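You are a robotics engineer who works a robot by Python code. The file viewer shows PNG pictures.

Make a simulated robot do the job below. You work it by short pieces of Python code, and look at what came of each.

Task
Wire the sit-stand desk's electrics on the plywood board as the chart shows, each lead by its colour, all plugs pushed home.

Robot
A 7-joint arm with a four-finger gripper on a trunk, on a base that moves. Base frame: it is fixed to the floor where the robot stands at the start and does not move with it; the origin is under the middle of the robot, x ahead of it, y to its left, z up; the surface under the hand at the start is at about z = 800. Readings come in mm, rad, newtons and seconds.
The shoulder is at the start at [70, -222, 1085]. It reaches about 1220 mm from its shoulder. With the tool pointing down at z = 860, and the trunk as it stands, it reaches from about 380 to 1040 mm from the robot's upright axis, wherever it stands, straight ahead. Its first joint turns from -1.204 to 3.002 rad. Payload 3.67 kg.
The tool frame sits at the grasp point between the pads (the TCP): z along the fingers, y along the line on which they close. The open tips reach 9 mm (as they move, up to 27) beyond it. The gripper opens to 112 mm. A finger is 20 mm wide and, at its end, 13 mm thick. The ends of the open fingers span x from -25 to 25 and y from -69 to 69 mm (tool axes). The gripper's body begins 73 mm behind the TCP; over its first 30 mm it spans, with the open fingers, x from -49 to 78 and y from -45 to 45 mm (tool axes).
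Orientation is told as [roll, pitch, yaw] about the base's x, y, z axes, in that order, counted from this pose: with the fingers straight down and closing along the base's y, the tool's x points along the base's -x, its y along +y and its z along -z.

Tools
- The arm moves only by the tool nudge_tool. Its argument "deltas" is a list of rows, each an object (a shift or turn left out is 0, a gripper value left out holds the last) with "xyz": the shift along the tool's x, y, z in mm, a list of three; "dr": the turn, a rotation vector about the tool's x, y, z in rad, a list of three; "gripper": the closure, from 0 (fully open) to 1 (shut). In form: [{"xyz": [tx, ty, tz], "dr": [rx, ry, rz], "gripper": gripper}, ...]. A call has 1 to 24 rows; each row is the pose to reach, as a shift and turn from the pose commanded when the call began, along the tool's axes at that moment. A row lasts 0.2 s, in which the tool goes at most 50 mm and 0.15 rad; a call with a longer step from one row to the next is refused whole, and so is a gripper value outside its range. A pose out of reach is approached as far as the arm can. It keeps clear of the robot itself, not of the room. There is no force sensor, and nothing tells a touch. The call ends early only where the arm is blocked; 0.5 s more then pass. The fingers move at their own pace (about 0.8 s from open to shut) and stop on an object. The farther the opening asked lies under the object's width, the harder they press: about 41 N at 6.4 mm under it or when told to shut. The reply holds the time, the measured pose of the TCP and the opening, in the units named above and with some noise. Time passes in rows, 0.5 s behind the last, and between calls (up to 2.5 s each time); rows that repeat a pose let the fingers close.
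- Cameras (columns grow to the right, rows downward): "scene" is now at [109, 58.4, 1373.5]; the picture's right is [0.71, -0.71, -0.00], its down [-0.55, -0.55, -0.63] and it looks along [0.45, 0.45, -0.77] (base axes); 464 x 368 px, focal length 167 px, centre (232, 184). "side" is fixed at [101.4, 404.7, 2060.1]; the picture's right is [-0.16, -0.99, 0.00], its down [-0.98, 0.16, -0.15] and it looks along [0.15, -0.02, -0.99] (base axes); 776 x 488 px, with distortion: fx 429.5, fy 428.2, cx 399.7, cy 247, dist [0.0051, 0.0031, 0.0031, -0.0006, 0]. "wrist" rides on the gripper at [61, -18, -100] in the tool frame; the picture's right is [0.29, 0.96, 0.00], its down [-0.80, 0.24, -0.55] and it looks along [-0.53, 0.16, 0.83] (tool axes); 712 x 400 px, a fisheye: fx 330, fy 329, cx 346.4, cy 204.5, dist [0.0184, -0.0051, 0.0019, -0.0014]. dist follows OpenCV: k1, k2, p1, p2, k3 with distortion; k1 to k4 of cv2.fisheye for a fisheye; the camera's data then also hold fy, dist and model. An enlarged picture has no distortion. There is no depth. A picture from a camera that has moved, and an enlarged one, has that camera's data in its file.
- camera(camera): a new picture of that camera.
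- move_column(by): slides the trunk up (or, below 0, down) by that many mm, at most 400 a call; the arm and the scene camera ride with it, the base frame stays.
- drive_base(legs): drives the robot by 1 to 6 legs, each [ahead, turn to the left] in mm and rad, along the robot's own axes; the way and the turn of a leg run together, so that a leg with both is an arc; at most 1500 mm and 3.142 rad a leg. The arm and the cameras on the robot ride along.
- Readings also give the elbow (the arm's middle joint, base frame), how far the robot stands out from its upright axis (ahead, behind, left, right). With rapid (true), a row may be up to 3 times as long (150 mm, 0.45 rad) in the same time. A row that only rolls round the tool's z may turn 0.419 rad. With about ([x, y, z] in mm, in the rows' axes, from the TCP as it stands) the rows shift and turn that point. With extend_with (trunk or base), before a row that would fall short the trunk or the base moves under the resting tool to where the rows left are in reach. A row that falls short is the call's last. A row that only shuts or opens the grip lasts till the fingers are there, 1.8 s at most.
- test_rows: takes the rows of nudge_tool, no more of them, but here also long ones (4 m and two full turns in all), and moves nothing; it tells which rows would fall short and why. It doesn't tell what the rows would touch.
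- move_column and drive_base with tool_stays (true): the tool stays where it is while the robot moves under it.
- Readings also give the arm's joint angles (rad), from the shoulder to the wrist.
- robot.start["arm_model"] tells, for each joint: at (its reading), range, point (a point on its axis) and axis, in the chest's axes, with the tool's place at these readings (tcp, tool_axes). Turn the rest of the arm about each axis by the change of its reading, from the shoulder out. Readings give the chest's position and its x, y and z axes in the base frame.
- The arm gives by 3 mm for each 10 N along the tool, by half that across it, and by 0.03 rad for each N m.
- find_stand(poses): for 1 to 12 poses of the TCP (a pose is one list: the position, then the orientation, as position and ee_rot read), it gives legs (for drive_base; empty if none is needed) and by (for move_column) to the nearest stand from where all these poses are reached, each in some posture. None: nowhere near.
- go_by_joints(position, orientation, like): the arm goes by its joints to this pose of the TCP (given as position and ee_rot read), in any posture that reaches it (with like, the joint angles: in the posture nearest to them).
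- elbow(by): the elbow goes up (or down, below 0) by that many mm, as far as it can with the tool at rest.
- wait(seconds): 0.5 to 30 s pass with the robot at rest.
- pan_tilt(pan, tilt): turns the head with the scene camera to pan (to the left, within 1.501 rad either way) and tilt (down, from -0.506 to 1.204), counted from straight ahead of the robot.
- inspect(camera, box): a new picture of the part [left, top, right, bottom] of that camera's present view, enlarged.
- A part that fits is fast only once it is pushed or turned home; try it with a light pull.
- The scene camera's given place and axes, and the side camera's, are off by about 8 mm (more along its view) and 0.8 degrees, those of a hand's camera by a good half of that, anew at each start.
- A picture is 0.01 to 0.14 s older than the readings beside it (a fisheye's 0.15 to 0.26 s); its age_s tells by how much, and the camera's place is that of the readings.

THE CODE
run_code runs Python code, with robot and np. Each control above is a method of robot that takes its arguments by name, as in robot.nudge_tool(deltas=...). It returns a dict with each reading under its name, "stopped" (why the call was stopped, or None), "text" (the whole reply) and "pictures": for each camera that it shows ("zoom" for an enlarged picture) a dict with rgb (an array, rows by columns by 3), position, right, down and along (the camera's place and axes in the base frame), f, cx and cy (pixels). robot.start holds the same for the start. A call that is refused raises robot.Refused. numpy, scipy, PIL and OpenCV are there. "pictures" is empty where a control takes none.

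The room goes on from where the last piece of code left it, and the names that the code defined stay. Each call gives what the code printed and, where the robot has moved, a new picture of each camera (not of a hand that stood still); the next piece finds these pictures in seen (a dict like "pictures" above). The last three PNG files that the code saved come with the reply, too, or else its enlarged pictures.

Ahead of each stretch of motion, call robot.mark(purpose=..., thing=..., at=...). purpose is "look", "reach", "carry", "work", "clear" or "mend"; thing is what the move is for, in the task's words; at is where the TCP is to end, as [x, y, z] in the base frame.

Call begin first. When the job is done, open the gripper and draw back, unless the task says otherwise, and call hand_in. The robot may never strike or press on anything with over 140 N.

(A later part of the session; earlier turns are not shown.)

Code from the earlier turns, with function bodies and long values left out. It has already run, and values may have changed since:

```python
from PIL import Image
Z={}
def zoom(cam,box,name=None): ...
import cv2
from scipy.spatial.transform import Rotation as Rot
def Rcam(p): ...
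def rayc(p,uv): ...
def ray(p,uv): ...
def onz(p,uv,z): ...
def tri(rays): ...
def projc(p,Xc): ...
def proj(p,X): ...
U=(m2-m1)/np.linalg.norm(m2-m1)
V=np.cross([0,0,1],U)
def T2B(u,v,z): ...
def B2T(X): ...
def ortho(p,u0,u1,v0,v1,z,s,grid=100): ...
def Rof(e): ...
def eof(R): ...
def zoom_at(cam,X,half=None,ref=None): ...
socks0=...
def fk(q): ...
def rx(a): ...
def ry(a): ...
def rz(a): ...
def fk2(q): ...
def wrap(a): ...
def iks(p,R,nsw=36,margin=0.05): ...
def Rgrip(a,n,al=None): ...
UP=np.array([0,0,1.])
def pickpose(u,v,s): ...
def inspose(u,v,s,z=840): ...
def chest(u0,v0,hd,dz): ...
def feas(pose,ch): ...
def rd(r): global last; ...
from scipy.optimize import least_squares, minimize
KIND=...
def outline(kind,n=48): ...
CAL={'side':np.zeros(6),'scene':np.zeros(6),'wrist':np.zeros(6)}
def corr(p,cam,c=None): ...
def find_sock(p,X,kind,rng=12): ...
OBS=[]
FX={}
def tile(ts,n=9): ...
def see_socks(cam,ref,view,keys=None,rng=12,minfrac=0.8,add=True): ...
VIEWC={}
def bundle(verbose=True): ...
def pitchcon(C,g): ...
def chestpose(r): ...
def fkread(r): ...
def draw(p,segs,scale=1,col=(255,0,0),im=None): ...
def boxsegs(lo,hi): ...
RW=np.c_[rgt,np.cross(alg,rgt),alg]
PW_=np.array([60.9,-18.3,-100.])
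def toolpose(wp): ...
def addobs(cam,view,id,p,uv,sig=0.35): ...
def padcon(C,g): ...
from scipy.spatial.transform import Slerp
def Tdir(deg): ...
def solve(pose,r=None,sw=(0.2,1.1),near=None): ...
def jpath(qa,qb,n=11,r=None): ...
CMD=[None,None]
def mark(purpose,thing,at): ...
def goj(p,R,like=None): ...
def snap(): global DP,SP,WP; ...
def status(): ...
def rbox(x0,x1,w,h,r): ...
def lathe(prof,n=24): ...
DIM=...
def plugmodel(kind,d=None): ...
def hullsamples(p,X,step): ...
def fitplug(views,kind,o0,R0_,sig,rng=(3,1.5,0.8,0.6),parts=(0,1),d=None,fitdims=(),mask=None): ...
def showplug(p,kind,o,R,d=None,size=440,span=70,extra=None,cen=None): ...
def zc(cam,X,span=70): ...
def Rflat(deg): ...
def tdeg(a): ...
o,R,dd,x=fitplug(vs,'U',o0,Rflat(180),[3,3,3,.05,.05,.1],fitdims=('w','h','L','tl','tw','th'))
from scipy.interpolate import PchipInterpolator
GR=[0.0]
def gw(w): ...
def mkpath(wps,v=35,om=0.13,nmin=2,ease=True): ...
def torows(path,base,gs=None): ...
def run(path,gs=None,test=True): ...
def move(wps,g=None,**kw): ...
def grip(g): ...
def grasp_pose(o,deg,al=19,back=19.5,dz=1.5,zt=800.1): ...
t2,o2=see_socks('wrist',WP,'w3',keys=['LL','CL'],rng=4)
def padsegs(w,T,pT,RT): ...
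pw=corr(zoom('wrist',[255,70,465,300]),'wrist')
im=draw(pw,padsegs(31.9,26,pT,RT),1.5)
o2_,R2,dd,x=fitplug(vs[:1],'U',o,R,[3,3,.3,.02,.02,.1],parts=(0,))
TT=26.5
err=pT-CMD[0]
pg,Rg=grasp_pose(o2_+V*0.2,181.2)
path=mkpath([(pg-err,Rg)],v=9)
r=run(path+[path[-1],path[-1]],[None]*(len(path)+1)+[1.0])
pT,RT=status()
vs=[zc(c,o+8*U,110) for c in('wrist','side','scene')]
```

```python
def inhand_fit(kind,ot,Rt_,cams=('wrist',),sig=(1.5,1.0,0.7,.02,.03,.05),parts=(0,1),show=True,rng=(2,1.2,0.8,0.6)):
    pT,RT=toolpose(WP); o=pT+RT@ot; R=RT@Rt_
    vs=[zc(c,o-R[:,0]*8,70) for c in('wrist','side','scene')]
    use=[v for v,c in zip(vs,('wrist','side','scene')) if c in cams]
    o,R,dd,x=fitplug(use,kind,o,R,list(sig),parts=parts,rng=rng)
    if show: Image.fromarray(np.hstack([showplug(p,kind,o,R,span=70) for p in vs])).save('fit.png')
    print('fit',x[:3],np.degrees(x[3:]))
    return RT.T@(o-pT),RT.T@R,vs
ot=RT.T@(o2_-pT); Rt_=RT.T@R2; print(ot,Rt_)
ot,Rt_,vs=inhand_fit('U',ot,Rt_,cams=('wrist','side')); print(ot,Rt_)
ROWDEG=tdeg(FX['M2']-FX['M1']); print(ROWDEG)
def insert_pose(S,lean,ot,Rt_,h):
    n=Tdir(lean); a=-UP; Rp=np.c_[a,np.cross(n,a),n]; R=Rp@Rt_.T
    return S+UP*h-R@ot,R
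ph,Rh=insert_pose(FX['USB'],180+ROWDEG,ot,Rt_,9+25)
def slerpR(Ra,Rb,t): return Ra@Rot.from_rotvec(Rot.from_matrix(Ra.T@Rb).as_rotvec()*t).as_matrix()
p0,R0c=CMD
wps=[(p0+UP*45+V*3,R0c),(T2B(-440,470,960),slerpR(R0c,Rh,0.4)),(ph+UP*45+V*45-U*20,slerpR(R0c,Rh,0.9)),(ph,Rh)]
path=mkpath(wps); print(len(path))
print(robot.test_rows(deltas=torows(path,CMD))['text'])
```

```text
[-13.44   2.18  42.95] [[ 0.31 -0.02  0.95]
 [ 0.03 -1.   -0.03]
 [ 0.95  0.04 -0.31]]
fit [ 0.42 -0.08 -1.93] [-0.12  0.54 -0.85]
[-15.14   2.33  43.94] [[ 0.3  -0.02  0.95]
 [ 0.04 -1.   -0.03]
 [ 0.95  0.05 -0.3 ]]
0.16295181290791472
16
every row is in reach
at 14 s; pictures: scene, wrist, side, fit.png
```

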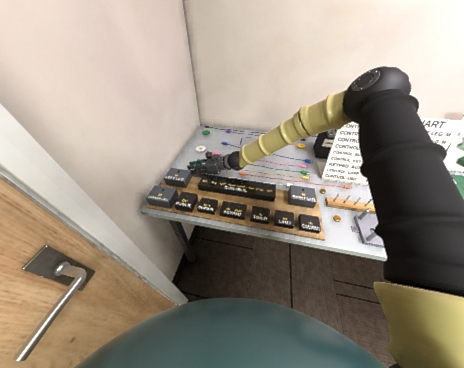

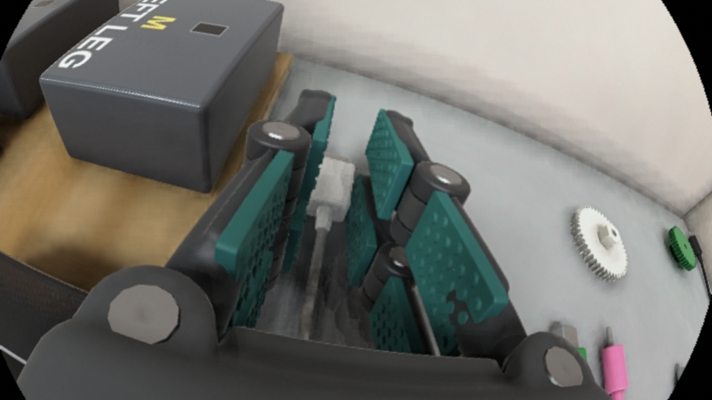

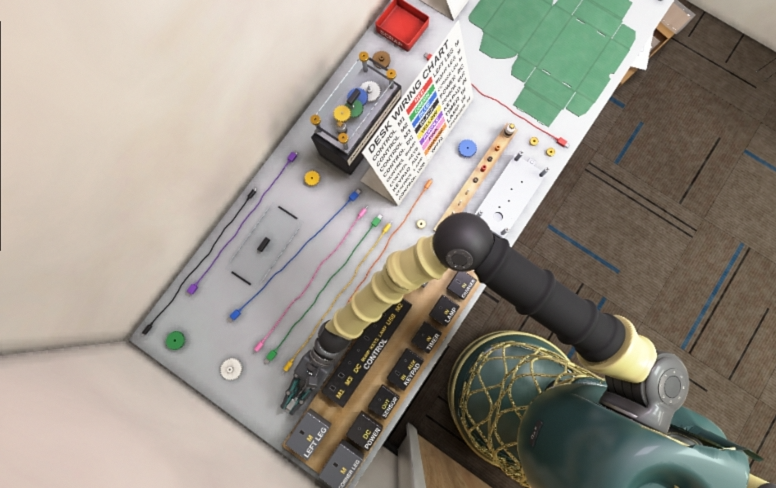

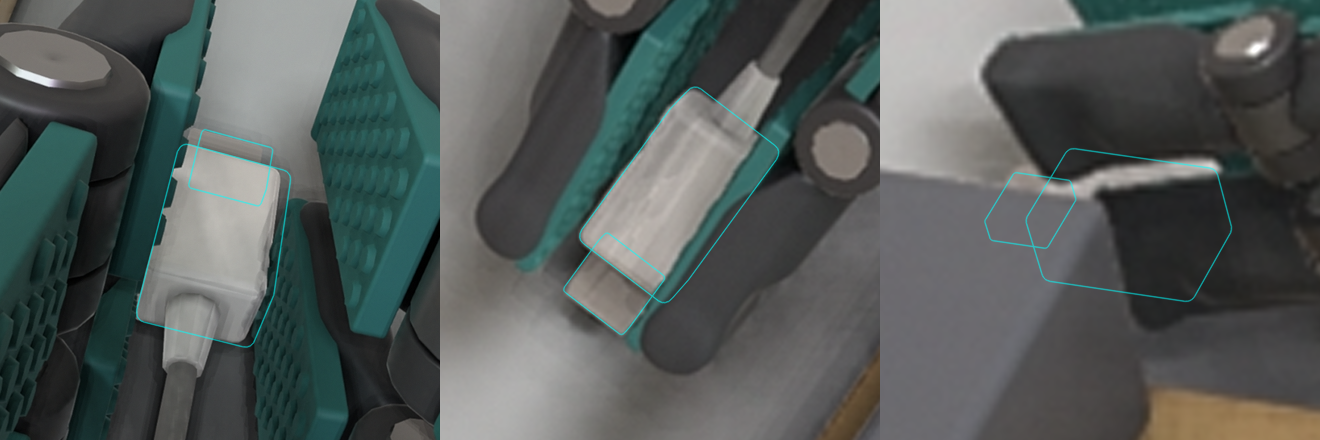

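```python
def nominal(al=19,back=19.5,hz=5.4):
    al=np.radians(al); a=np.array([np.sin(al),0,np.cos(al)]); n=np.array([np.cos(al),0,-np.sin(al)])
    return np.array([-25,0,TT])+a*back+n*hz,np.c_[a,np.cross(n,a),n]
ot,Rt_=nominal()
ph,Rh=insert_pose(FX['USB'],180+ROWDEG,ot,Rt_,9+20)
wps=[(p0+UP*45+V*3,R0c),(T2B(-440,470,960),slerpR(R0c,Rh,0.4)),(ph+UP*45+V*45-U*20,slerpR(R0c,Rh,0.9)),(ph,Rh)]
mark('carry','white lead',ph-UP*29)
r=move(wps,v=30,om=0.11); pT,RT=status()
vs=[zc(c,FX['USB']+UP*25,110) for c in('wrist','side','scene')]
def socksegs(k):
    pts,_=outline(KIND[k])
    if KIND[k] in 'MU': a,b=np.abs(pts).max(0); pts=np.array([[a,b],[-a,b],[-a,-b],[a,-b]])
    pts=np.vstack([pts,pts[:1]]); return [FX[k]+pts[:,:1]*U+pts[:,1:]*V]
Image.fromarray(np.hstack([showplug(p,'U',pT+RT@ot,RT@Rt_,span=100,extra=socksegs('USB'),cen=FX['USB']+UP*25) for p in vs])).save('fit.png')
```

```text
t 20.5 tcp [-260.32  394.49  914.3 ] cam-cmd [0.61 1.44 0.72] rot(mrad) [-3.71  1.2   0.17] read-cmd [-0.73 -0.07  0.22] fk-cmd [-0.2   0.86  1.56] w 18.2
  q [2.536, -0.133, 0.339, 1.895, -0.49, -0.873, 2.463] elbow [-150.  138. 1489.] chest z 1085.7
at 21 s; pictures: scene, wrist, side, fit.png
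```

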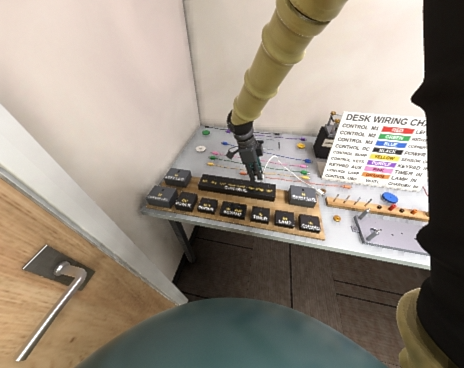

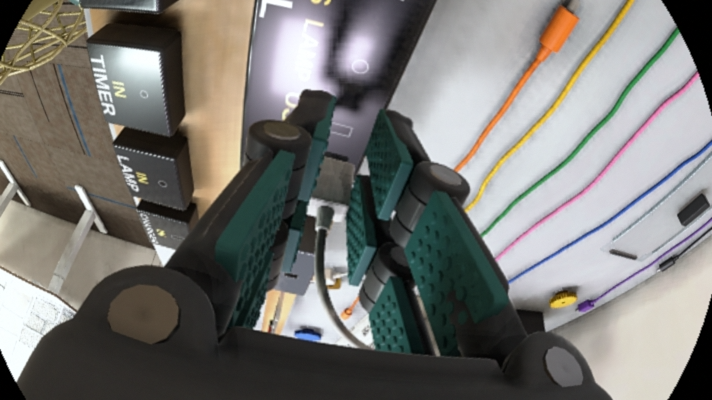

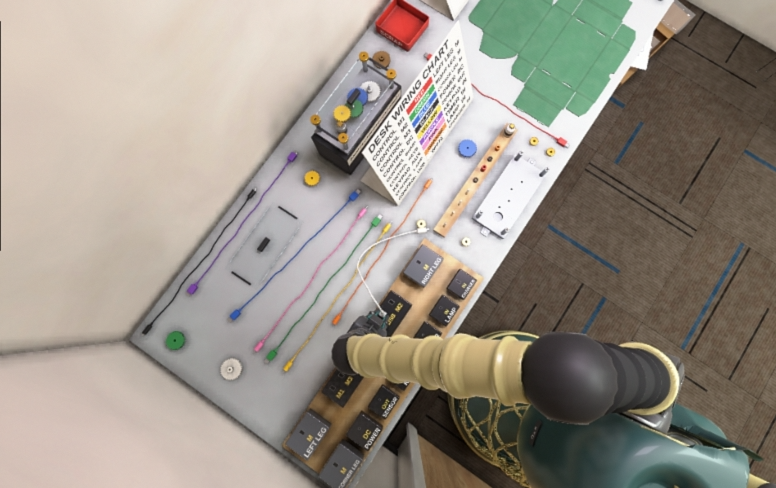

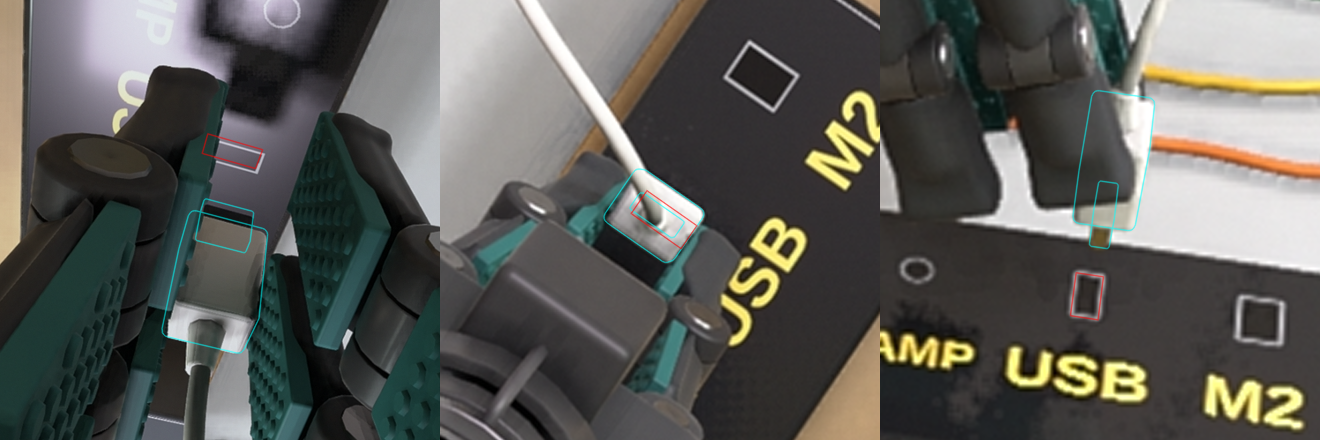

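```python
REG={}
def register(cam,near,maxd=260,rng=4,show=None,minfrac=0.85,skip=()):
    ref={'wrist':WP,'scene':SP,'side':DP}[cam]; n0=len(OBS)
    keys=[k for k in socks0 if np.linalg.norm(FX[k]-near)<maxd and k not in skip and k not in DONE]
    tiles,out=see_socks(cam,ref,'tmp',keys=keys,rng=rng,minfrac=minfrac)
    ob=OBS[n0:]; del OBS[n0:]
    if show is not None: show+=tiles
    sg={'wrist':[1,1,1,.0015,.0015,.0015],'scene':[.6,.6,.6,.0007,.0007,.0007],'side':[.2,.2,.2,.0003,.0003,.0003]}[cam]
    def res(x):
        c=CAL[cam]+x; r=[x/sg]
        for o in ob:
            Xc=Rot.from_rotvec(-c[3:]).apply(o['R'].T@(FX[o['id']]-o['o'])-c[:3])
            r.append((Xc[:2]-o['d'][:2]/o['d'][2]*Xc[2])*o['d'][2]/0.15)
        return np.concatenate(r)
    s=least_squares(res,np.zeros(6),x_scale=sg,loss='soft_l1'); REG[cam]=s.x
    print(' reg',cam,[o['id'] for o in ob],'shift',B2T(Rcam(ref)@s.x[:3]),'rms mm',round(float(np.sqrt(np.mean(s.fun[6:]**2))*.15),2) if ob else None)
    return ob
DONE=set()
def zr(cam,X,span=70):
    ref={'wrist':WP,'scene':SP,'side':DP}[cam]; c=CAL[cam]+REG.get(cam,0); pc=corr(ref,cam,c); H,W=ref['rgb'].shape[:2]
    dist=np.linalg.norm(X-pc['position'])
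    return corr(zoom_at(cam,X,half=max(W/12,ref['f']*span/2/dist*(W/H if cam!='wrist' else 1.2)),ref=pc),cam,c)
def truetool():
    x=REG.get('wrist',np.zeros(6)); pc=corr(WP,'wrist',CAL['wrist']+x)
    R=Rcam(pc)@Rot.from_rotvec(-CAL['wrist'][3:]).as_matrix(); o=pc['position']-R@CAL['wrist'][:3]
    R=R@RW.T; return o-R@PW_,R
tl=[]; keep={}
for c in('wrist','scene','side'): keep[c]=register(c,FX['USB'],show=tl,maxd=230)
Image.fromarray(tile(tl)).save('det.png')
pT,RT=truetool(); print('true-cmd',B2T(pT-CMD[0]))
o=pT+RT@ot; R=RT@Rt_
vs=[zr(c,o,70) for c in('wrist','side','scene')]
Image.fromarray(np.hstack([showplug(p,'U',o,R,span=56,cen=o-UP*2,extra=socksegs('USB')) for p in vs])).save('fit.png')
print(B2T(o-FX['USB']))
```

```text
reg wrist ['RL', 'TI', 'LI'] shift [-0.94  1.32 -0.17] rms mm 0.05
 reg scene ['M3', 'DC', 'BUMP', 'KEYS', 'LAMP', 'USB', 'M2', 'RL', 'KI', 'KA', 'TI', 'LI'] shift [ 0.08 -0.03 -0.09] rms mm 0.04
 reg side ['M3', 'M2', 'RL', 'TI', 'LI'] shift [-0.01 -0.    0.01] rms mm 0.05
true-cmd [-0.38  2.87  0.52]
[-0.44  2.78 29.48]
at 21 s; pictures: det.png, fit.png
```

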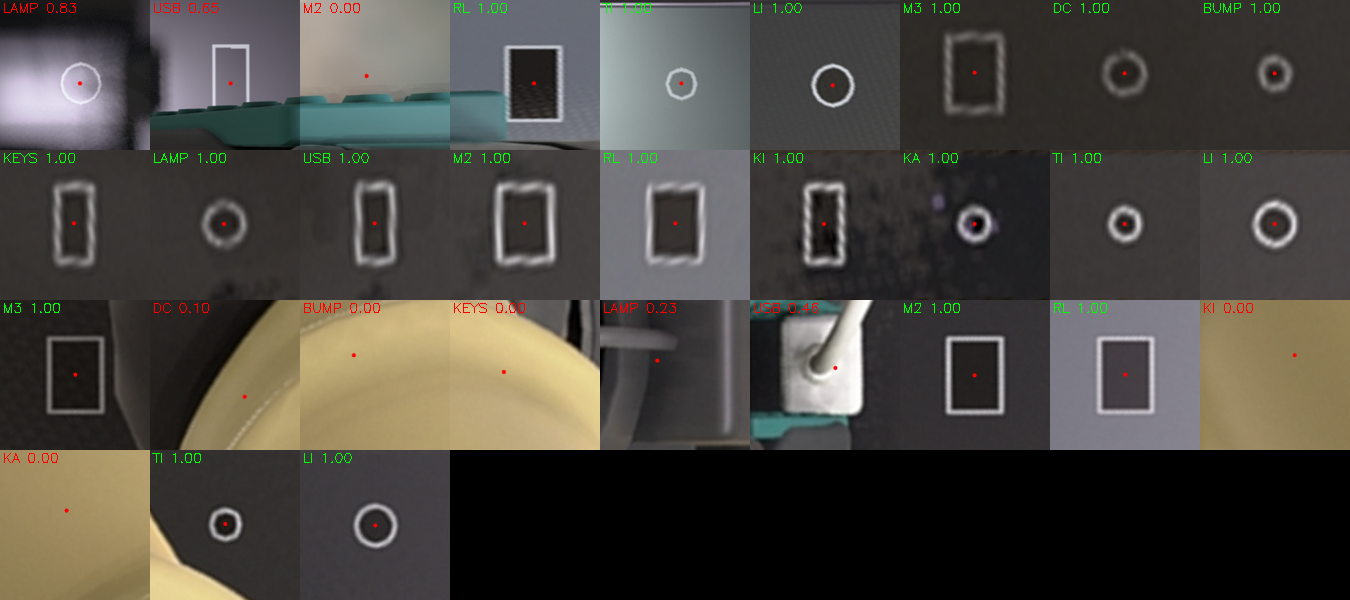

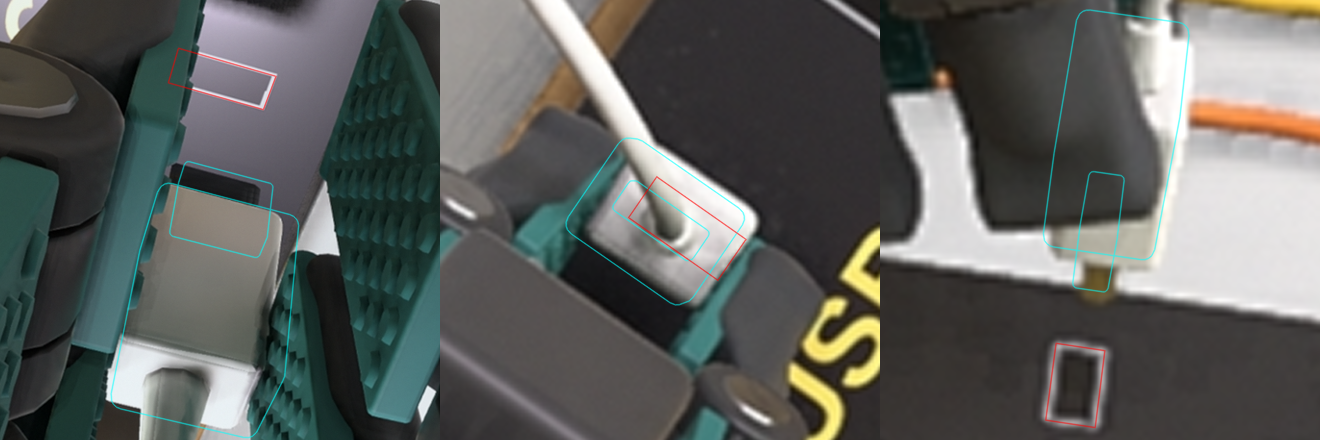

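```python
def handmask(pT,RT,w,y0=0):
    B=[]
    for sy in(1,-1):
        ys=sorted([y0+sy*(w/2-1.2),y0+sy*(w/2+14)])
        B.append(((-26,ys[0],TT-50),(-4,ys[1],TT+1.5))); B.append(((4,ys[0],TT-50),(26,ys[1],TT+1.5)))
        ys=sorted([y0+sy*(w/2-0.5),y0+sy*(w/2+22)]); B.append(((-28,ys[0],-75),(28,ys[1],TT-40)))
    B.append(((-35,-45,-150),(35,45,-68)))
    def m(p,X3,q):
        o=RT.T@(p['position']-pT); X=(X3-pT)@RT; d=X-o; ok=np.ones(len(X),bool)
        for lo,hi in B:
            t0=(np.array(lo)-o)/d; t1=(np.array(hi)-o)/d
            a=np.minimum(t0,t1).max(1); b=np.maximum(t0,t1).min(1)
            ok&=~((a<b)&(a<1.0)&(b>0.3))
        return ok
    return m
oi=o-2*V+0.5*U
for use in([0,1,2],[0,2],[1,2]):
    o3,R3,dd,x=fitplug([vs[i] for i in use],'U',oi,R,[2,2,2,.03,.04,.04],mask=handmask(pT,RT,18,-1.5),rng=(1.5,1,.7,.5))
    print(use,B2T(o3-FX['USB']),'tip',B2T(o3+9*R3[:,0]-FX['USB']),np.degrees(x[3:]),'in tool',RT.T@(o3-pT))
    if len(use)==3: oF,RF=o3,R3
Image.fromarray(np.hstack([showplug(p,'U',oF,RF,span=56,cen=o-UP*2,extra=socksegs('USB')+padsegs(18,TT,pT,RT)) for p in vs])).save('fit.png')
```

```text
[0, 1, 2] [ 0.37  1.   29.04] tip [ 0.32  0.96 20.04] [ 0.02 -0.23  0.07] in tool [-14.16  -1.78  43.86]
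[0, 2] [ 0.18  0.95 29.25] tip [ 0.29  0.98 20.25] [ 0.06  0.76 -0.38] in tool [-14.05  -1.83  43.6 ]
[1, 2] [ 0.34  1.27 29.08] tip [ 0.26  1.3  20.08] [ 0.18 -0.43 -0.38] in tool [-14.14  -1.51  43.82]
at 21 s; pictures: fit.png
```

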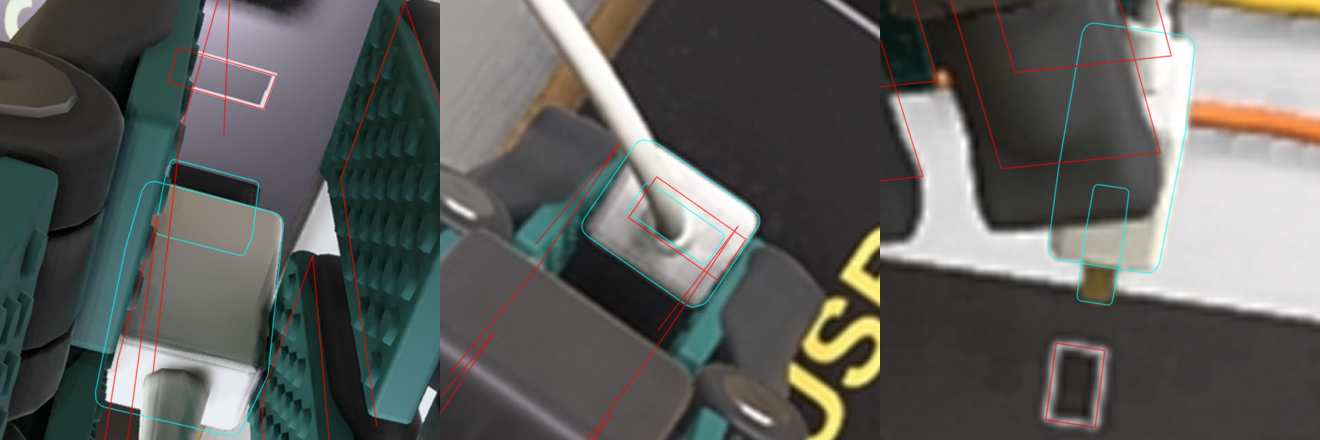

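```python
def measure(k,kind,o_guess,R_guess,y0=None,sig=(1.5,1.5,1.5,.02,.03,.03),use=(0,1,2),w=None,span=56,rng=(1.5,1,.7,.5),maxd=230):
    for c in('wrist','scene','side'): register(c,FX[k],maxd=maxd,minfrac=0.8)
    pT,RT=truetool()
    vs=[zr(c,o_guess,70) for c in('wrist','side','scene')]
    if y0 is None: y0=(RT.T@(o_guess-pT))[1]
    o3,R3,dd,x=fitplug([vs[i] for i in use],kind,o_guess,R_guess,list(sig),mask=handmask(pT,RT,w or DIM[kind]['w'],y0),rng=rng)
    tl_=DIM[kind]['tl']; a=B2T(R3[:,0])
    print('face',B2T(o3-FX[k]),'tip',B2T(o3+tl_*R3[:,0]-FX[k]),'lean deg(u,v)',np.degrees(a[:2]),'yaw',round(tdeg(R3[:,2])%360,1),'in tool',RT.T@(o3-pT),'true-cmd',B2T(pT-CMD[0]))
    Image.fromarray(np.hstack([showplug(p,kind,o3,R3,span=span,cen=o3-UP*2,extra=socksegs(k)) for p in vs])).save('fit.png')
    return o3,R3
d=FX['USB']+UP*11-(oF+9*RF[:,0]+UP*9)
mark('carry','white lead',CMD[0]+d)
r=move([(CMD[0]+d,CMD[1])],v=7); status()
oF,RF=measure('USB','U',oF+d,RF)
```

```text
t 22.4 tcp [-261.31  392.88  894.13] cam-cmd [-0.06  0.8  -1.41] rot(mrad) [-1.91  2.33  1.08] read-cmd [-0.05  1.09 -0.14] fk-cmd [ 1.07 -0.45 -0.19] w 18.2
  q [2.512, -0.145, 0.332, 1.901, -0.497, -0.843, 2.477] elbow [-154.  147. 1478.] chest z 1084.8
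 reg wrist ['RL', 'TI', 'LI'] shift [-0.48 -0.16  1.61] rms mm 0.04
 reg scene ['M3', 'DC', 'BUMP', 'KEYS', 'M2', 'RL', 'KI', 'KA', 'TI', 'LI'] shift [ 0.04 -0.02 -0.19] rms mm 0.03
 reg side ['M3', 'M2', 'RL', 'TI', 'LI'] shift [-0.01 -0.   -0.01] rms mm 0.05
face [-0.22 -0.16 11.56] tip [-0.18 -0.13  2.56] lean deg(u,v) [0.25 0.16] yaw 180.2 in tool [-14.32   0.21  43.01] true-cmd [-0.51  0.64  0.23]
at 22 s; pictures: scene, wrist, side, fit.png
```

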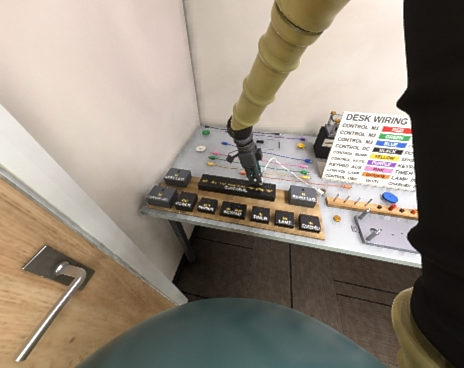

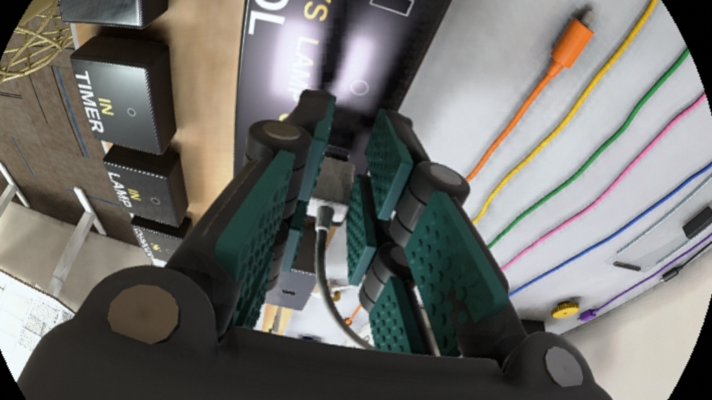

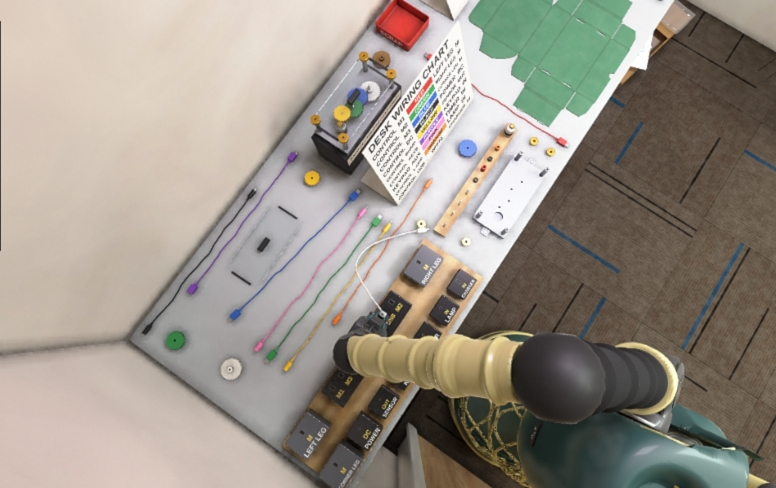

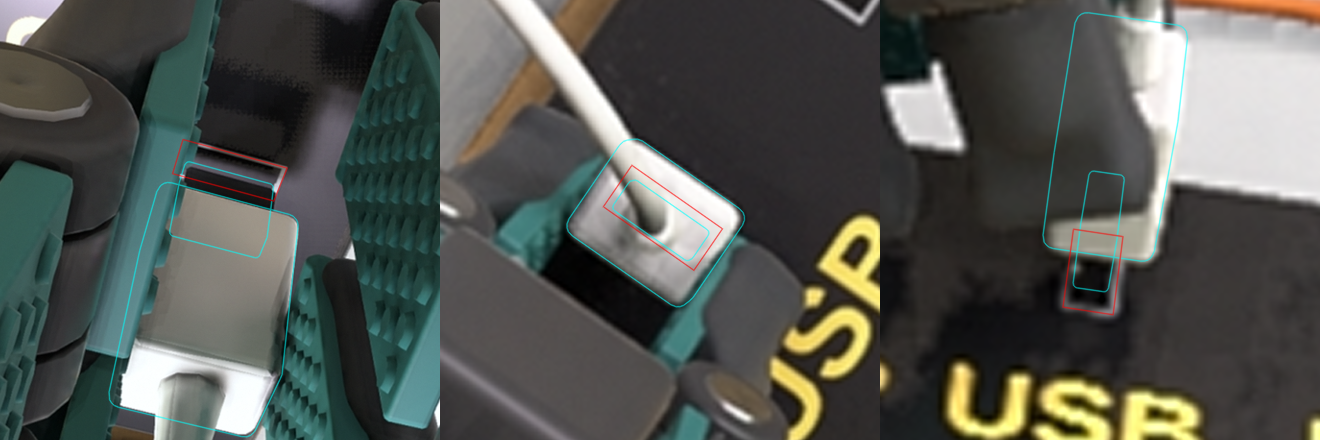

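```python
status(); print(WP['age_s'],SP['age_s'],DP['age_s'])
oF,RF=measure('USB','U',oF,RF,y0=-1.8)
pT,RT=truetool()
vs=[zr(c,oF,50) for c in('wrist','side','scene')]
o4,R4,dd,x=fitplug(vs[:1],'U',pT+RT@np.array([-14.16,-1.78,43.86]),RF,[1,1,1,.02,.02,.02],mask=handmask(pT,RT,18,-1.8),rng=(1,.7,.5))
print(B2T(o4-FX['USB']),RT.T@(o4-pT))
Image.fromarray(np.hstack([showplug(p,'U',o4,R4,span=40,size=600,cen=oF-UP*2,extra=socksegs('USB')) for p in vs[:2]])).save('ov.png')
```

```text
t 22.4 tcp [-261.31  392.88  894.13] cam-cmd [-0.06  0.8  -1.41] rot(mrad) [-1.91  2.33  1.08] read-cmd [-0.05  1.09 -0.14] fk-cmd [ 1.07 -0.45 -0.19] w 18.2
  q [2.512, -0.145, 0.332, 1.901, -0.497, -0.843, 2.477] elbow [-154.  147. 1478.] chest z 1084.8
0.186 0.015 0.105
 reg wrist ['RL', 'TI', 'LI'] shift [-0.48 -0.16  1.61] rms mm 0.04
 reg scene ['M3', 'DC', 'BUMP', 'KEYS', 'M2', 'RL', 'KI', 'KA', 'TI', 'LI'] shift [ 0.04 -0.03 -0.19] rms mm 0.03
 reg side ['M3', 'M2', 'RL', 'TI', 'LI'] shift [-0.01 -0.   -0.01] rms mm 0.05
face [-0.25  0.31 11.92] tip [-0.21  0.24  2.92] lean deg(u,v) [ 0.27 -0.48] yaw 180.3 in tool [-14.41   0.67  42.66] true-cmd [-0.52  0.64  0.23]
[ 0.61 -2.04 11.07] [-14.94  -1.68  43.74]
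at 22 s; pictures: fit.png, ov.png
```

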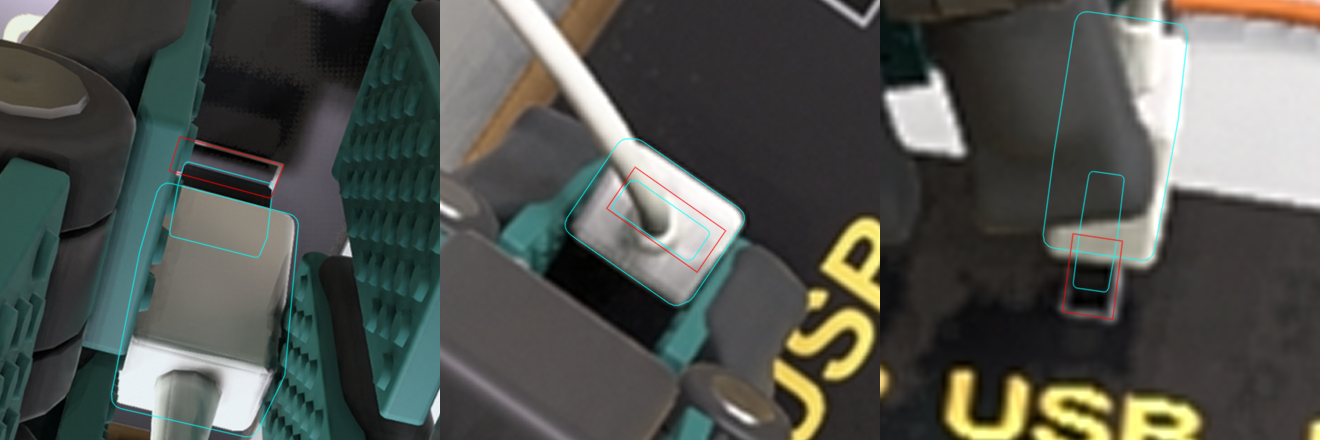

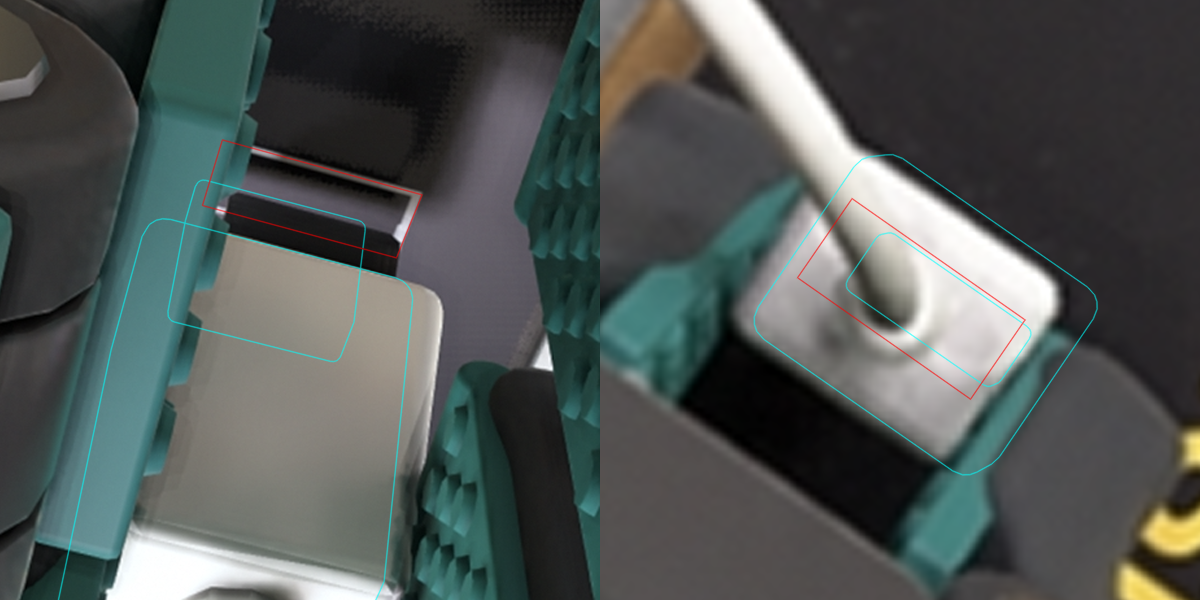

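```python
d=-B2T(oF-FX['USB'])[0]*U*0.8-UP*(11.8+4)
mark('work','white lead',CMD[0]+d)
pin=CMD[0].copy()
r=move([(CMD[0]+d,CMD[1])],v=4); status()
oS,RS=measure('USB','U',FX['USB']+UP*1.0,RF,sig=(2,.7,.7,.02,.02,.02),rng=(2.5,1.5,1,.6))
```

```text
t 23.7 tcp [-260.24  393.1   883.81] cam-cmd [0.8  1.02 4.08] rot(mrad) [-3.37 -8.85 -3.09] read-cmd [0.01 0.24 4.26] fk-cmd [-0.69 -0.17  3.64] w 18.2
  q [2.492, -0.157, 0.326, 1.895, -0.504, -0.833, 2.487] elbow [-160.  153. 1471.] chest z 1084.2
 reg wrist ['RL', 'TI', 'LI'] shift [-1.42  0.08 -0.11] rms mm 0.05
 reg scene ['M3', 'DC', 'BUMP', 'KEYS', 'M2', 'RL', 'KI', 'KA', 'TI', 'LI'] shift [ 0.04  0.05 -0.14] rms mm 0.04
 reg side ['M3', 'M2', 'RL', 'TI', 'LI'] shift [-0.01 -0.   -0.01] rms mm 0.05
face [ 0.09  0.07 -0.06] tip [ 0.12  0.01 -9.06] lean deg(u,v) [ 0.14 -0.4 ] yaw 180.4 in tool [-14.32   0.05  42.76] true-cmd [-0.68  1.16  3.91]
at 24 s; pictures: scene, wrist, side, fit.png
```

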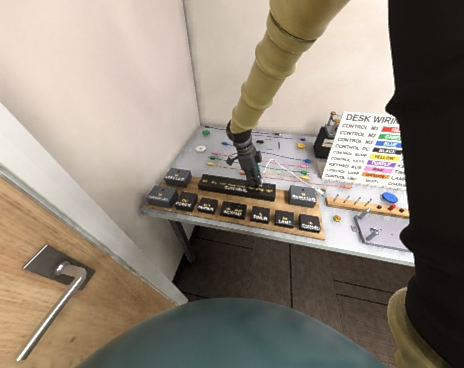

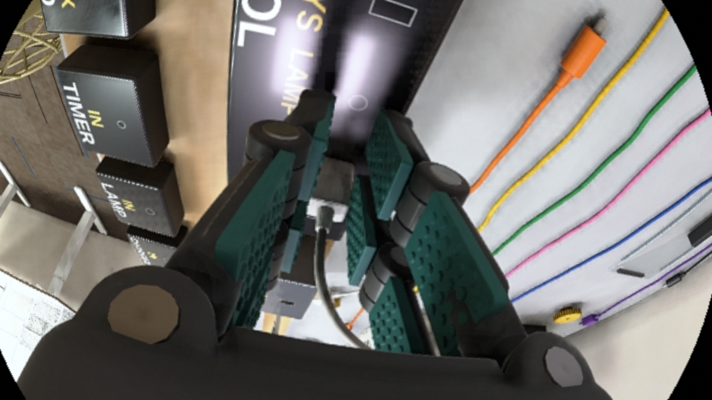

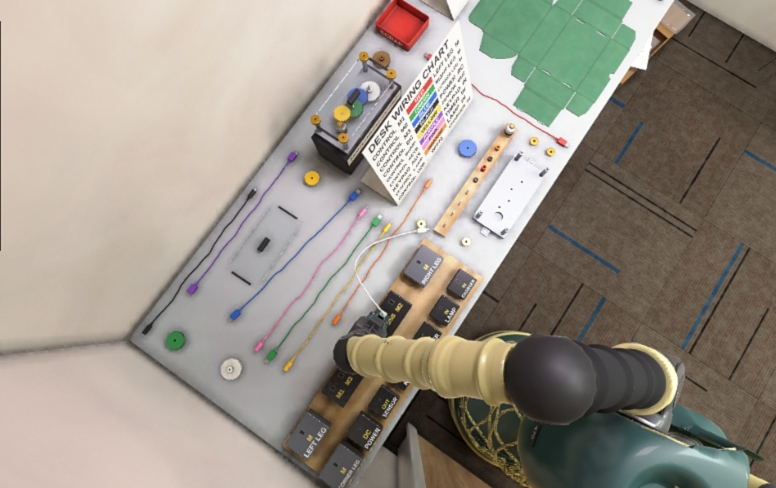

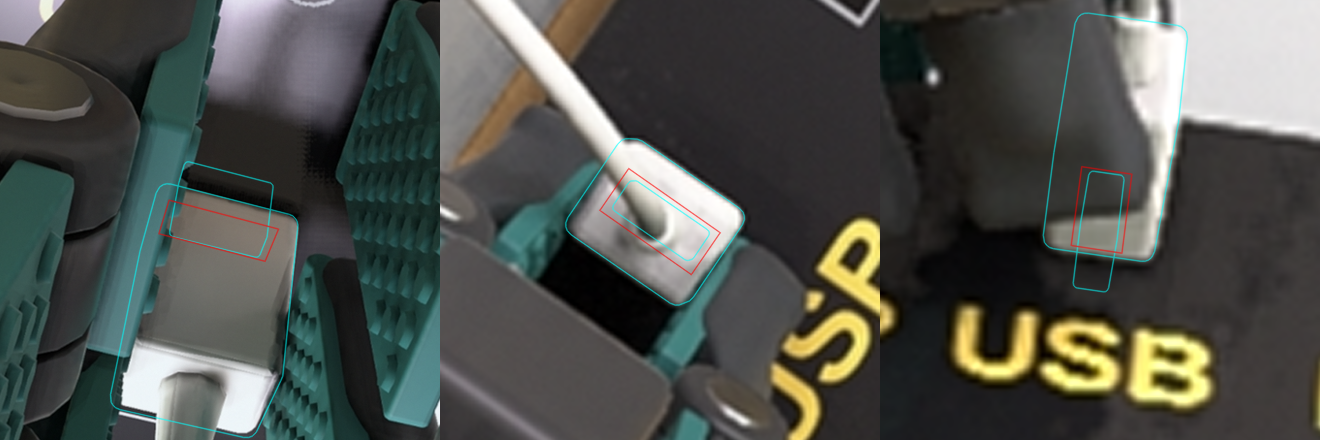

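```python
mark('work','white lead',CMD[0]+UP*5.4)
r=move([(CMD[0]+UP*5.4,CMD[1])],v=4); status()
oS,RS=measure('USB','U',FX['USB']+UP*0.7,RS,sig=(2,.7,.7,.02,.02,.02),rng=(2,1.5,1,.6))
```

```text
t 24.4 tcp [-262.13  392.21  884.96] cam-cmd [-1.09  0.12 -0.17] rot(mrad) [-7.76 -0.33 -1.09] read-cmd [ 0.36  0.3  -0.94] fk-cmd [ 0.49 -0.36 -0.95] w 18.2
  q [2.496, -0.152, 0.326, 1.901, -0.501, -0.827, 2.482] elbow [-161.  150. 1474.] chest z 1084.7
 reg wrist ['KEYS', 'RL', 'TI', 'LI'] shift [ 0.55  0.8  -1.19] rms mm 0.06
 reg scene ['M3', 'DC', 'BUMP', 'KEYS', 'M2', 'RL', 'KI', 'KA', 'TI', 'LI'] shift [ 0.04 -0.04 -0.13] rms mm 0.04
 reg side ['M3', 'M2', 'RL', 'TI', 'LI'] shift [-0.01 -0.   -0.01] rms mm 0.05
face [ 0.15 -0.01 -0.16] tip [ 0.13 -0.08 -9.16] lean deg(u,v) [-0.14 -0.47] yaw 180.6 in tool [-14.37   0.15  42.93] true-cmd [-0.47  1.05 -1.26]
at 24 s; pictures: scene, wrist, side, fit.png
```

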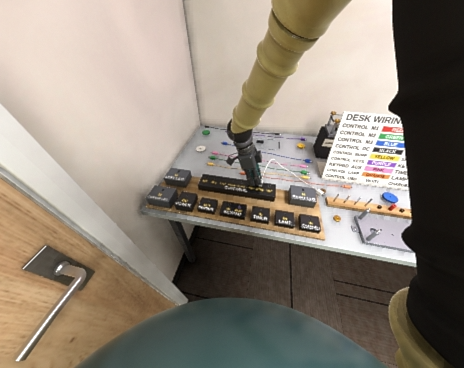

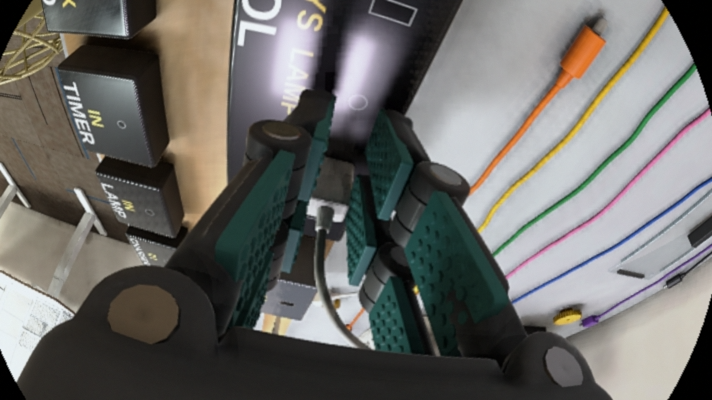

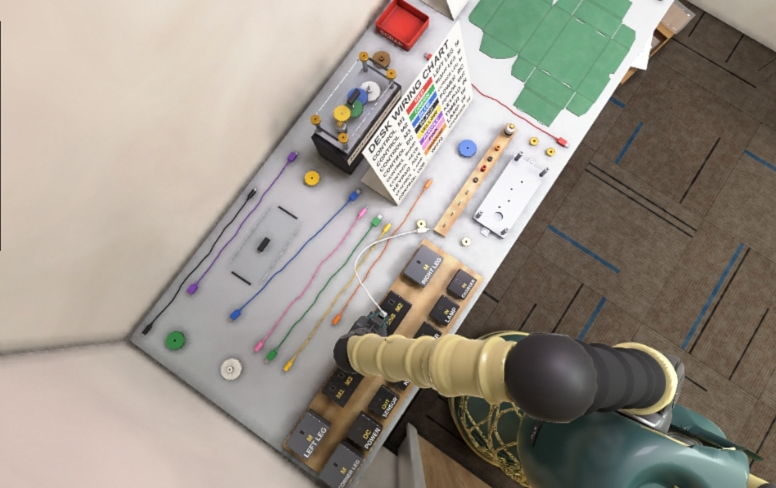

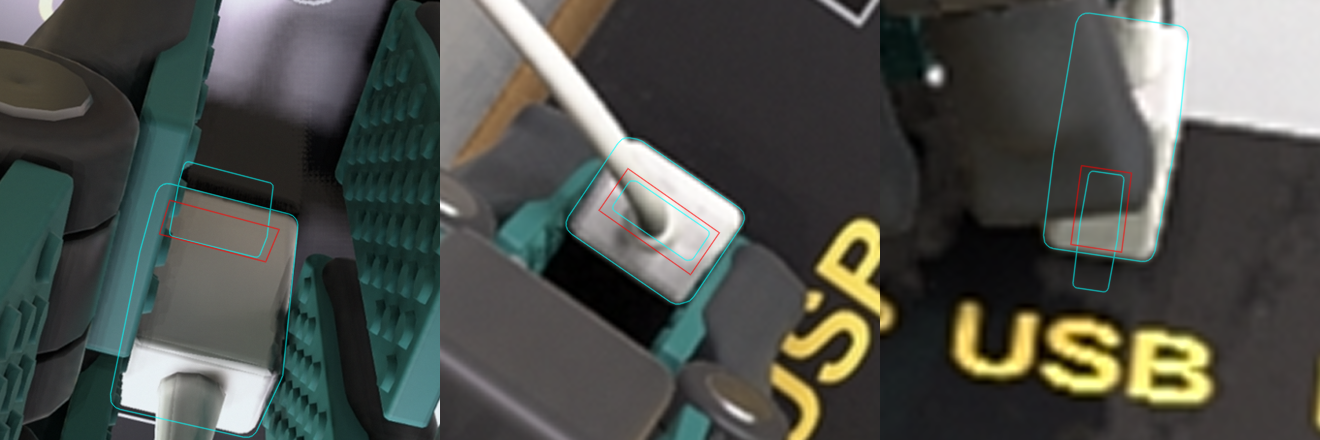

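```python
DONE.add('USB')
p=zr('side',T2B(-60,470,800),300); a=ortho(p,-260,120,380,580,807,3.5,grid=20); Image.fromarray(a).save('map.png')
p=zr('scene',T2B(-80,470,850),300)
Image.fromarray(cv2.resize(p['rgb'],None,fx=2,fy=2,interpolation=cv2.INTER_CUBIC)).save('ov.png')
```

```text
at 24 s; pictures: map.png, ov.png
```

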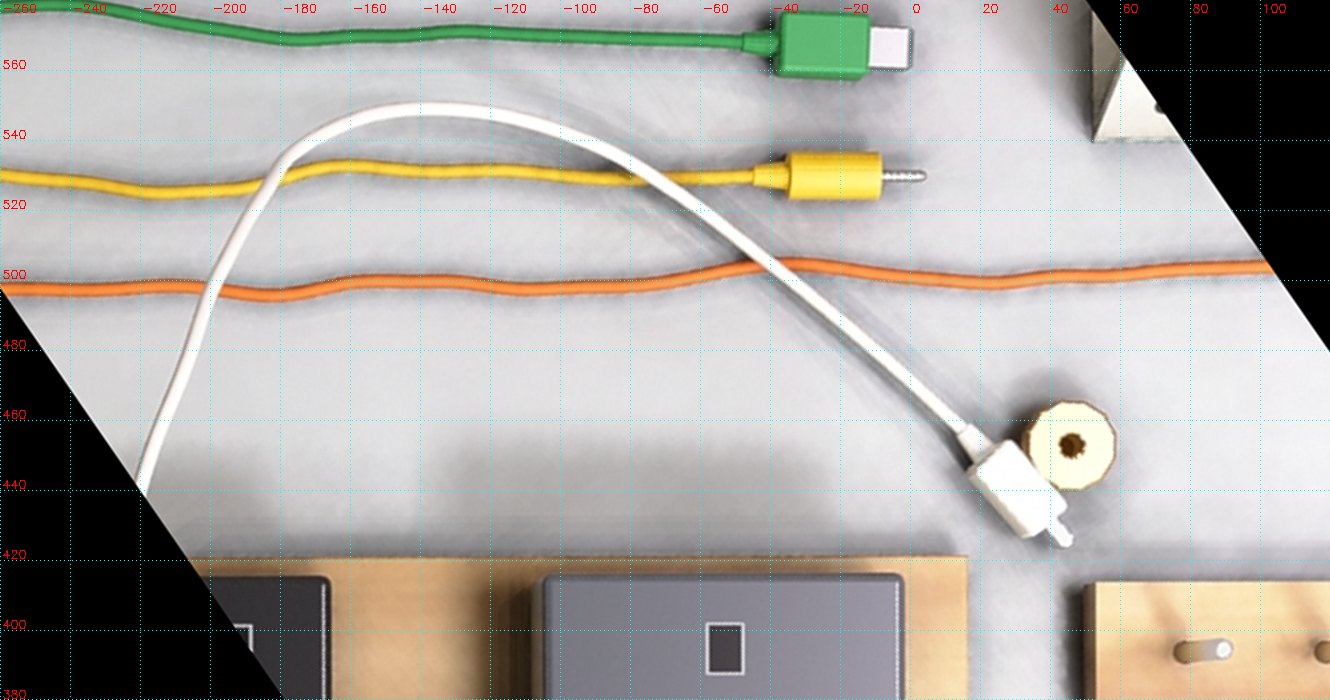

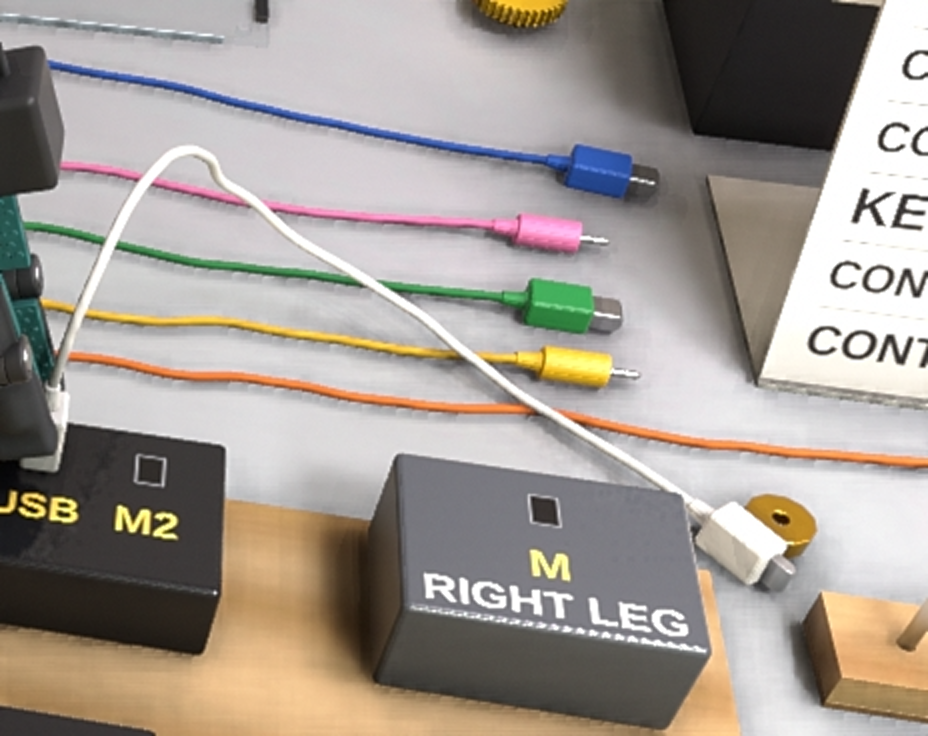

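```python
psc=p; pside=corr(DP,'side')
def curve3(rays1,rays2):
    out=[]
    for r1 in rays1:
        best=None
        for (o2,a),(_,b) in zip(rays2[:-1],rays2[1:]):
            for t in np.linspace(0,1,12):
                d=a*(1-t)+b*t; X,e=tri([r1,(o2,d/np.linalg.norm(d))])
                if best is None or e[0]<best[1]: best=(X,e[0])
        out.append(best[0])
    return np.array(out)
def sray(u,v,z=807):
    o=pside['position']; d=T2B(u,v,z)-o; return o,d/np.linalg.norm(d)
r1=[sray(-260+x/3.5,580-y/3.5) for x,y in [(960,428),(860,340),(760,255),(640,168),(540,124),(430,108),(330,130),(280,170),(215,290),(145,480)]]
r2=[ray(psc,np.array(x)/2) for x in [(700,512),(600,445),(530,405),(420,315),(300,242),(225,182),(195,150),(165,160),(120,225),(85,310),(55,395)]]
for X in curve3(r1,r2): print(B2T(X))
o0=T2B(39,432,809); R0_=Rflat(-47)@rx(np.pi/2)
vs=[zr(c,o0,70) for c in('side','scene','wrist')]
o,R,dd,x=fitplug(vs[:2],'U',o0,R0_,[3,3,3,.2,.1,.1])
print(B2T(o),tdeg(R[:,0]),[B2T(R[:,i]) for i in range(3)])
Image.fromarray(np.hstack([showplug(p,'U',o,R) for p in vs])).save('fit.png')
```

```text
[ 14.75 457.53 807.4 ]
[-15.23 482.92 808.38]
[-43.37 507.43 805.76]
[-77.42 530.9  814.59]
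[-108.39  542.04  826.14]
[-139.05  544.25  840.62]
[-166.95  534.32  867.04]
[-181.32  520.76  887.76]
[-199.05  485.25  920.87]
[-217.    435.33  930.12]
[ 38.52 430.48 809.2 ] -48.802317224049794 [array([ 0.66, -0.75,  0.01]), array([-0.04, -0.02,  1.  ]), array([-0.75, -0.66, -0.04])]
at 24 s; pictures: fit.png
```

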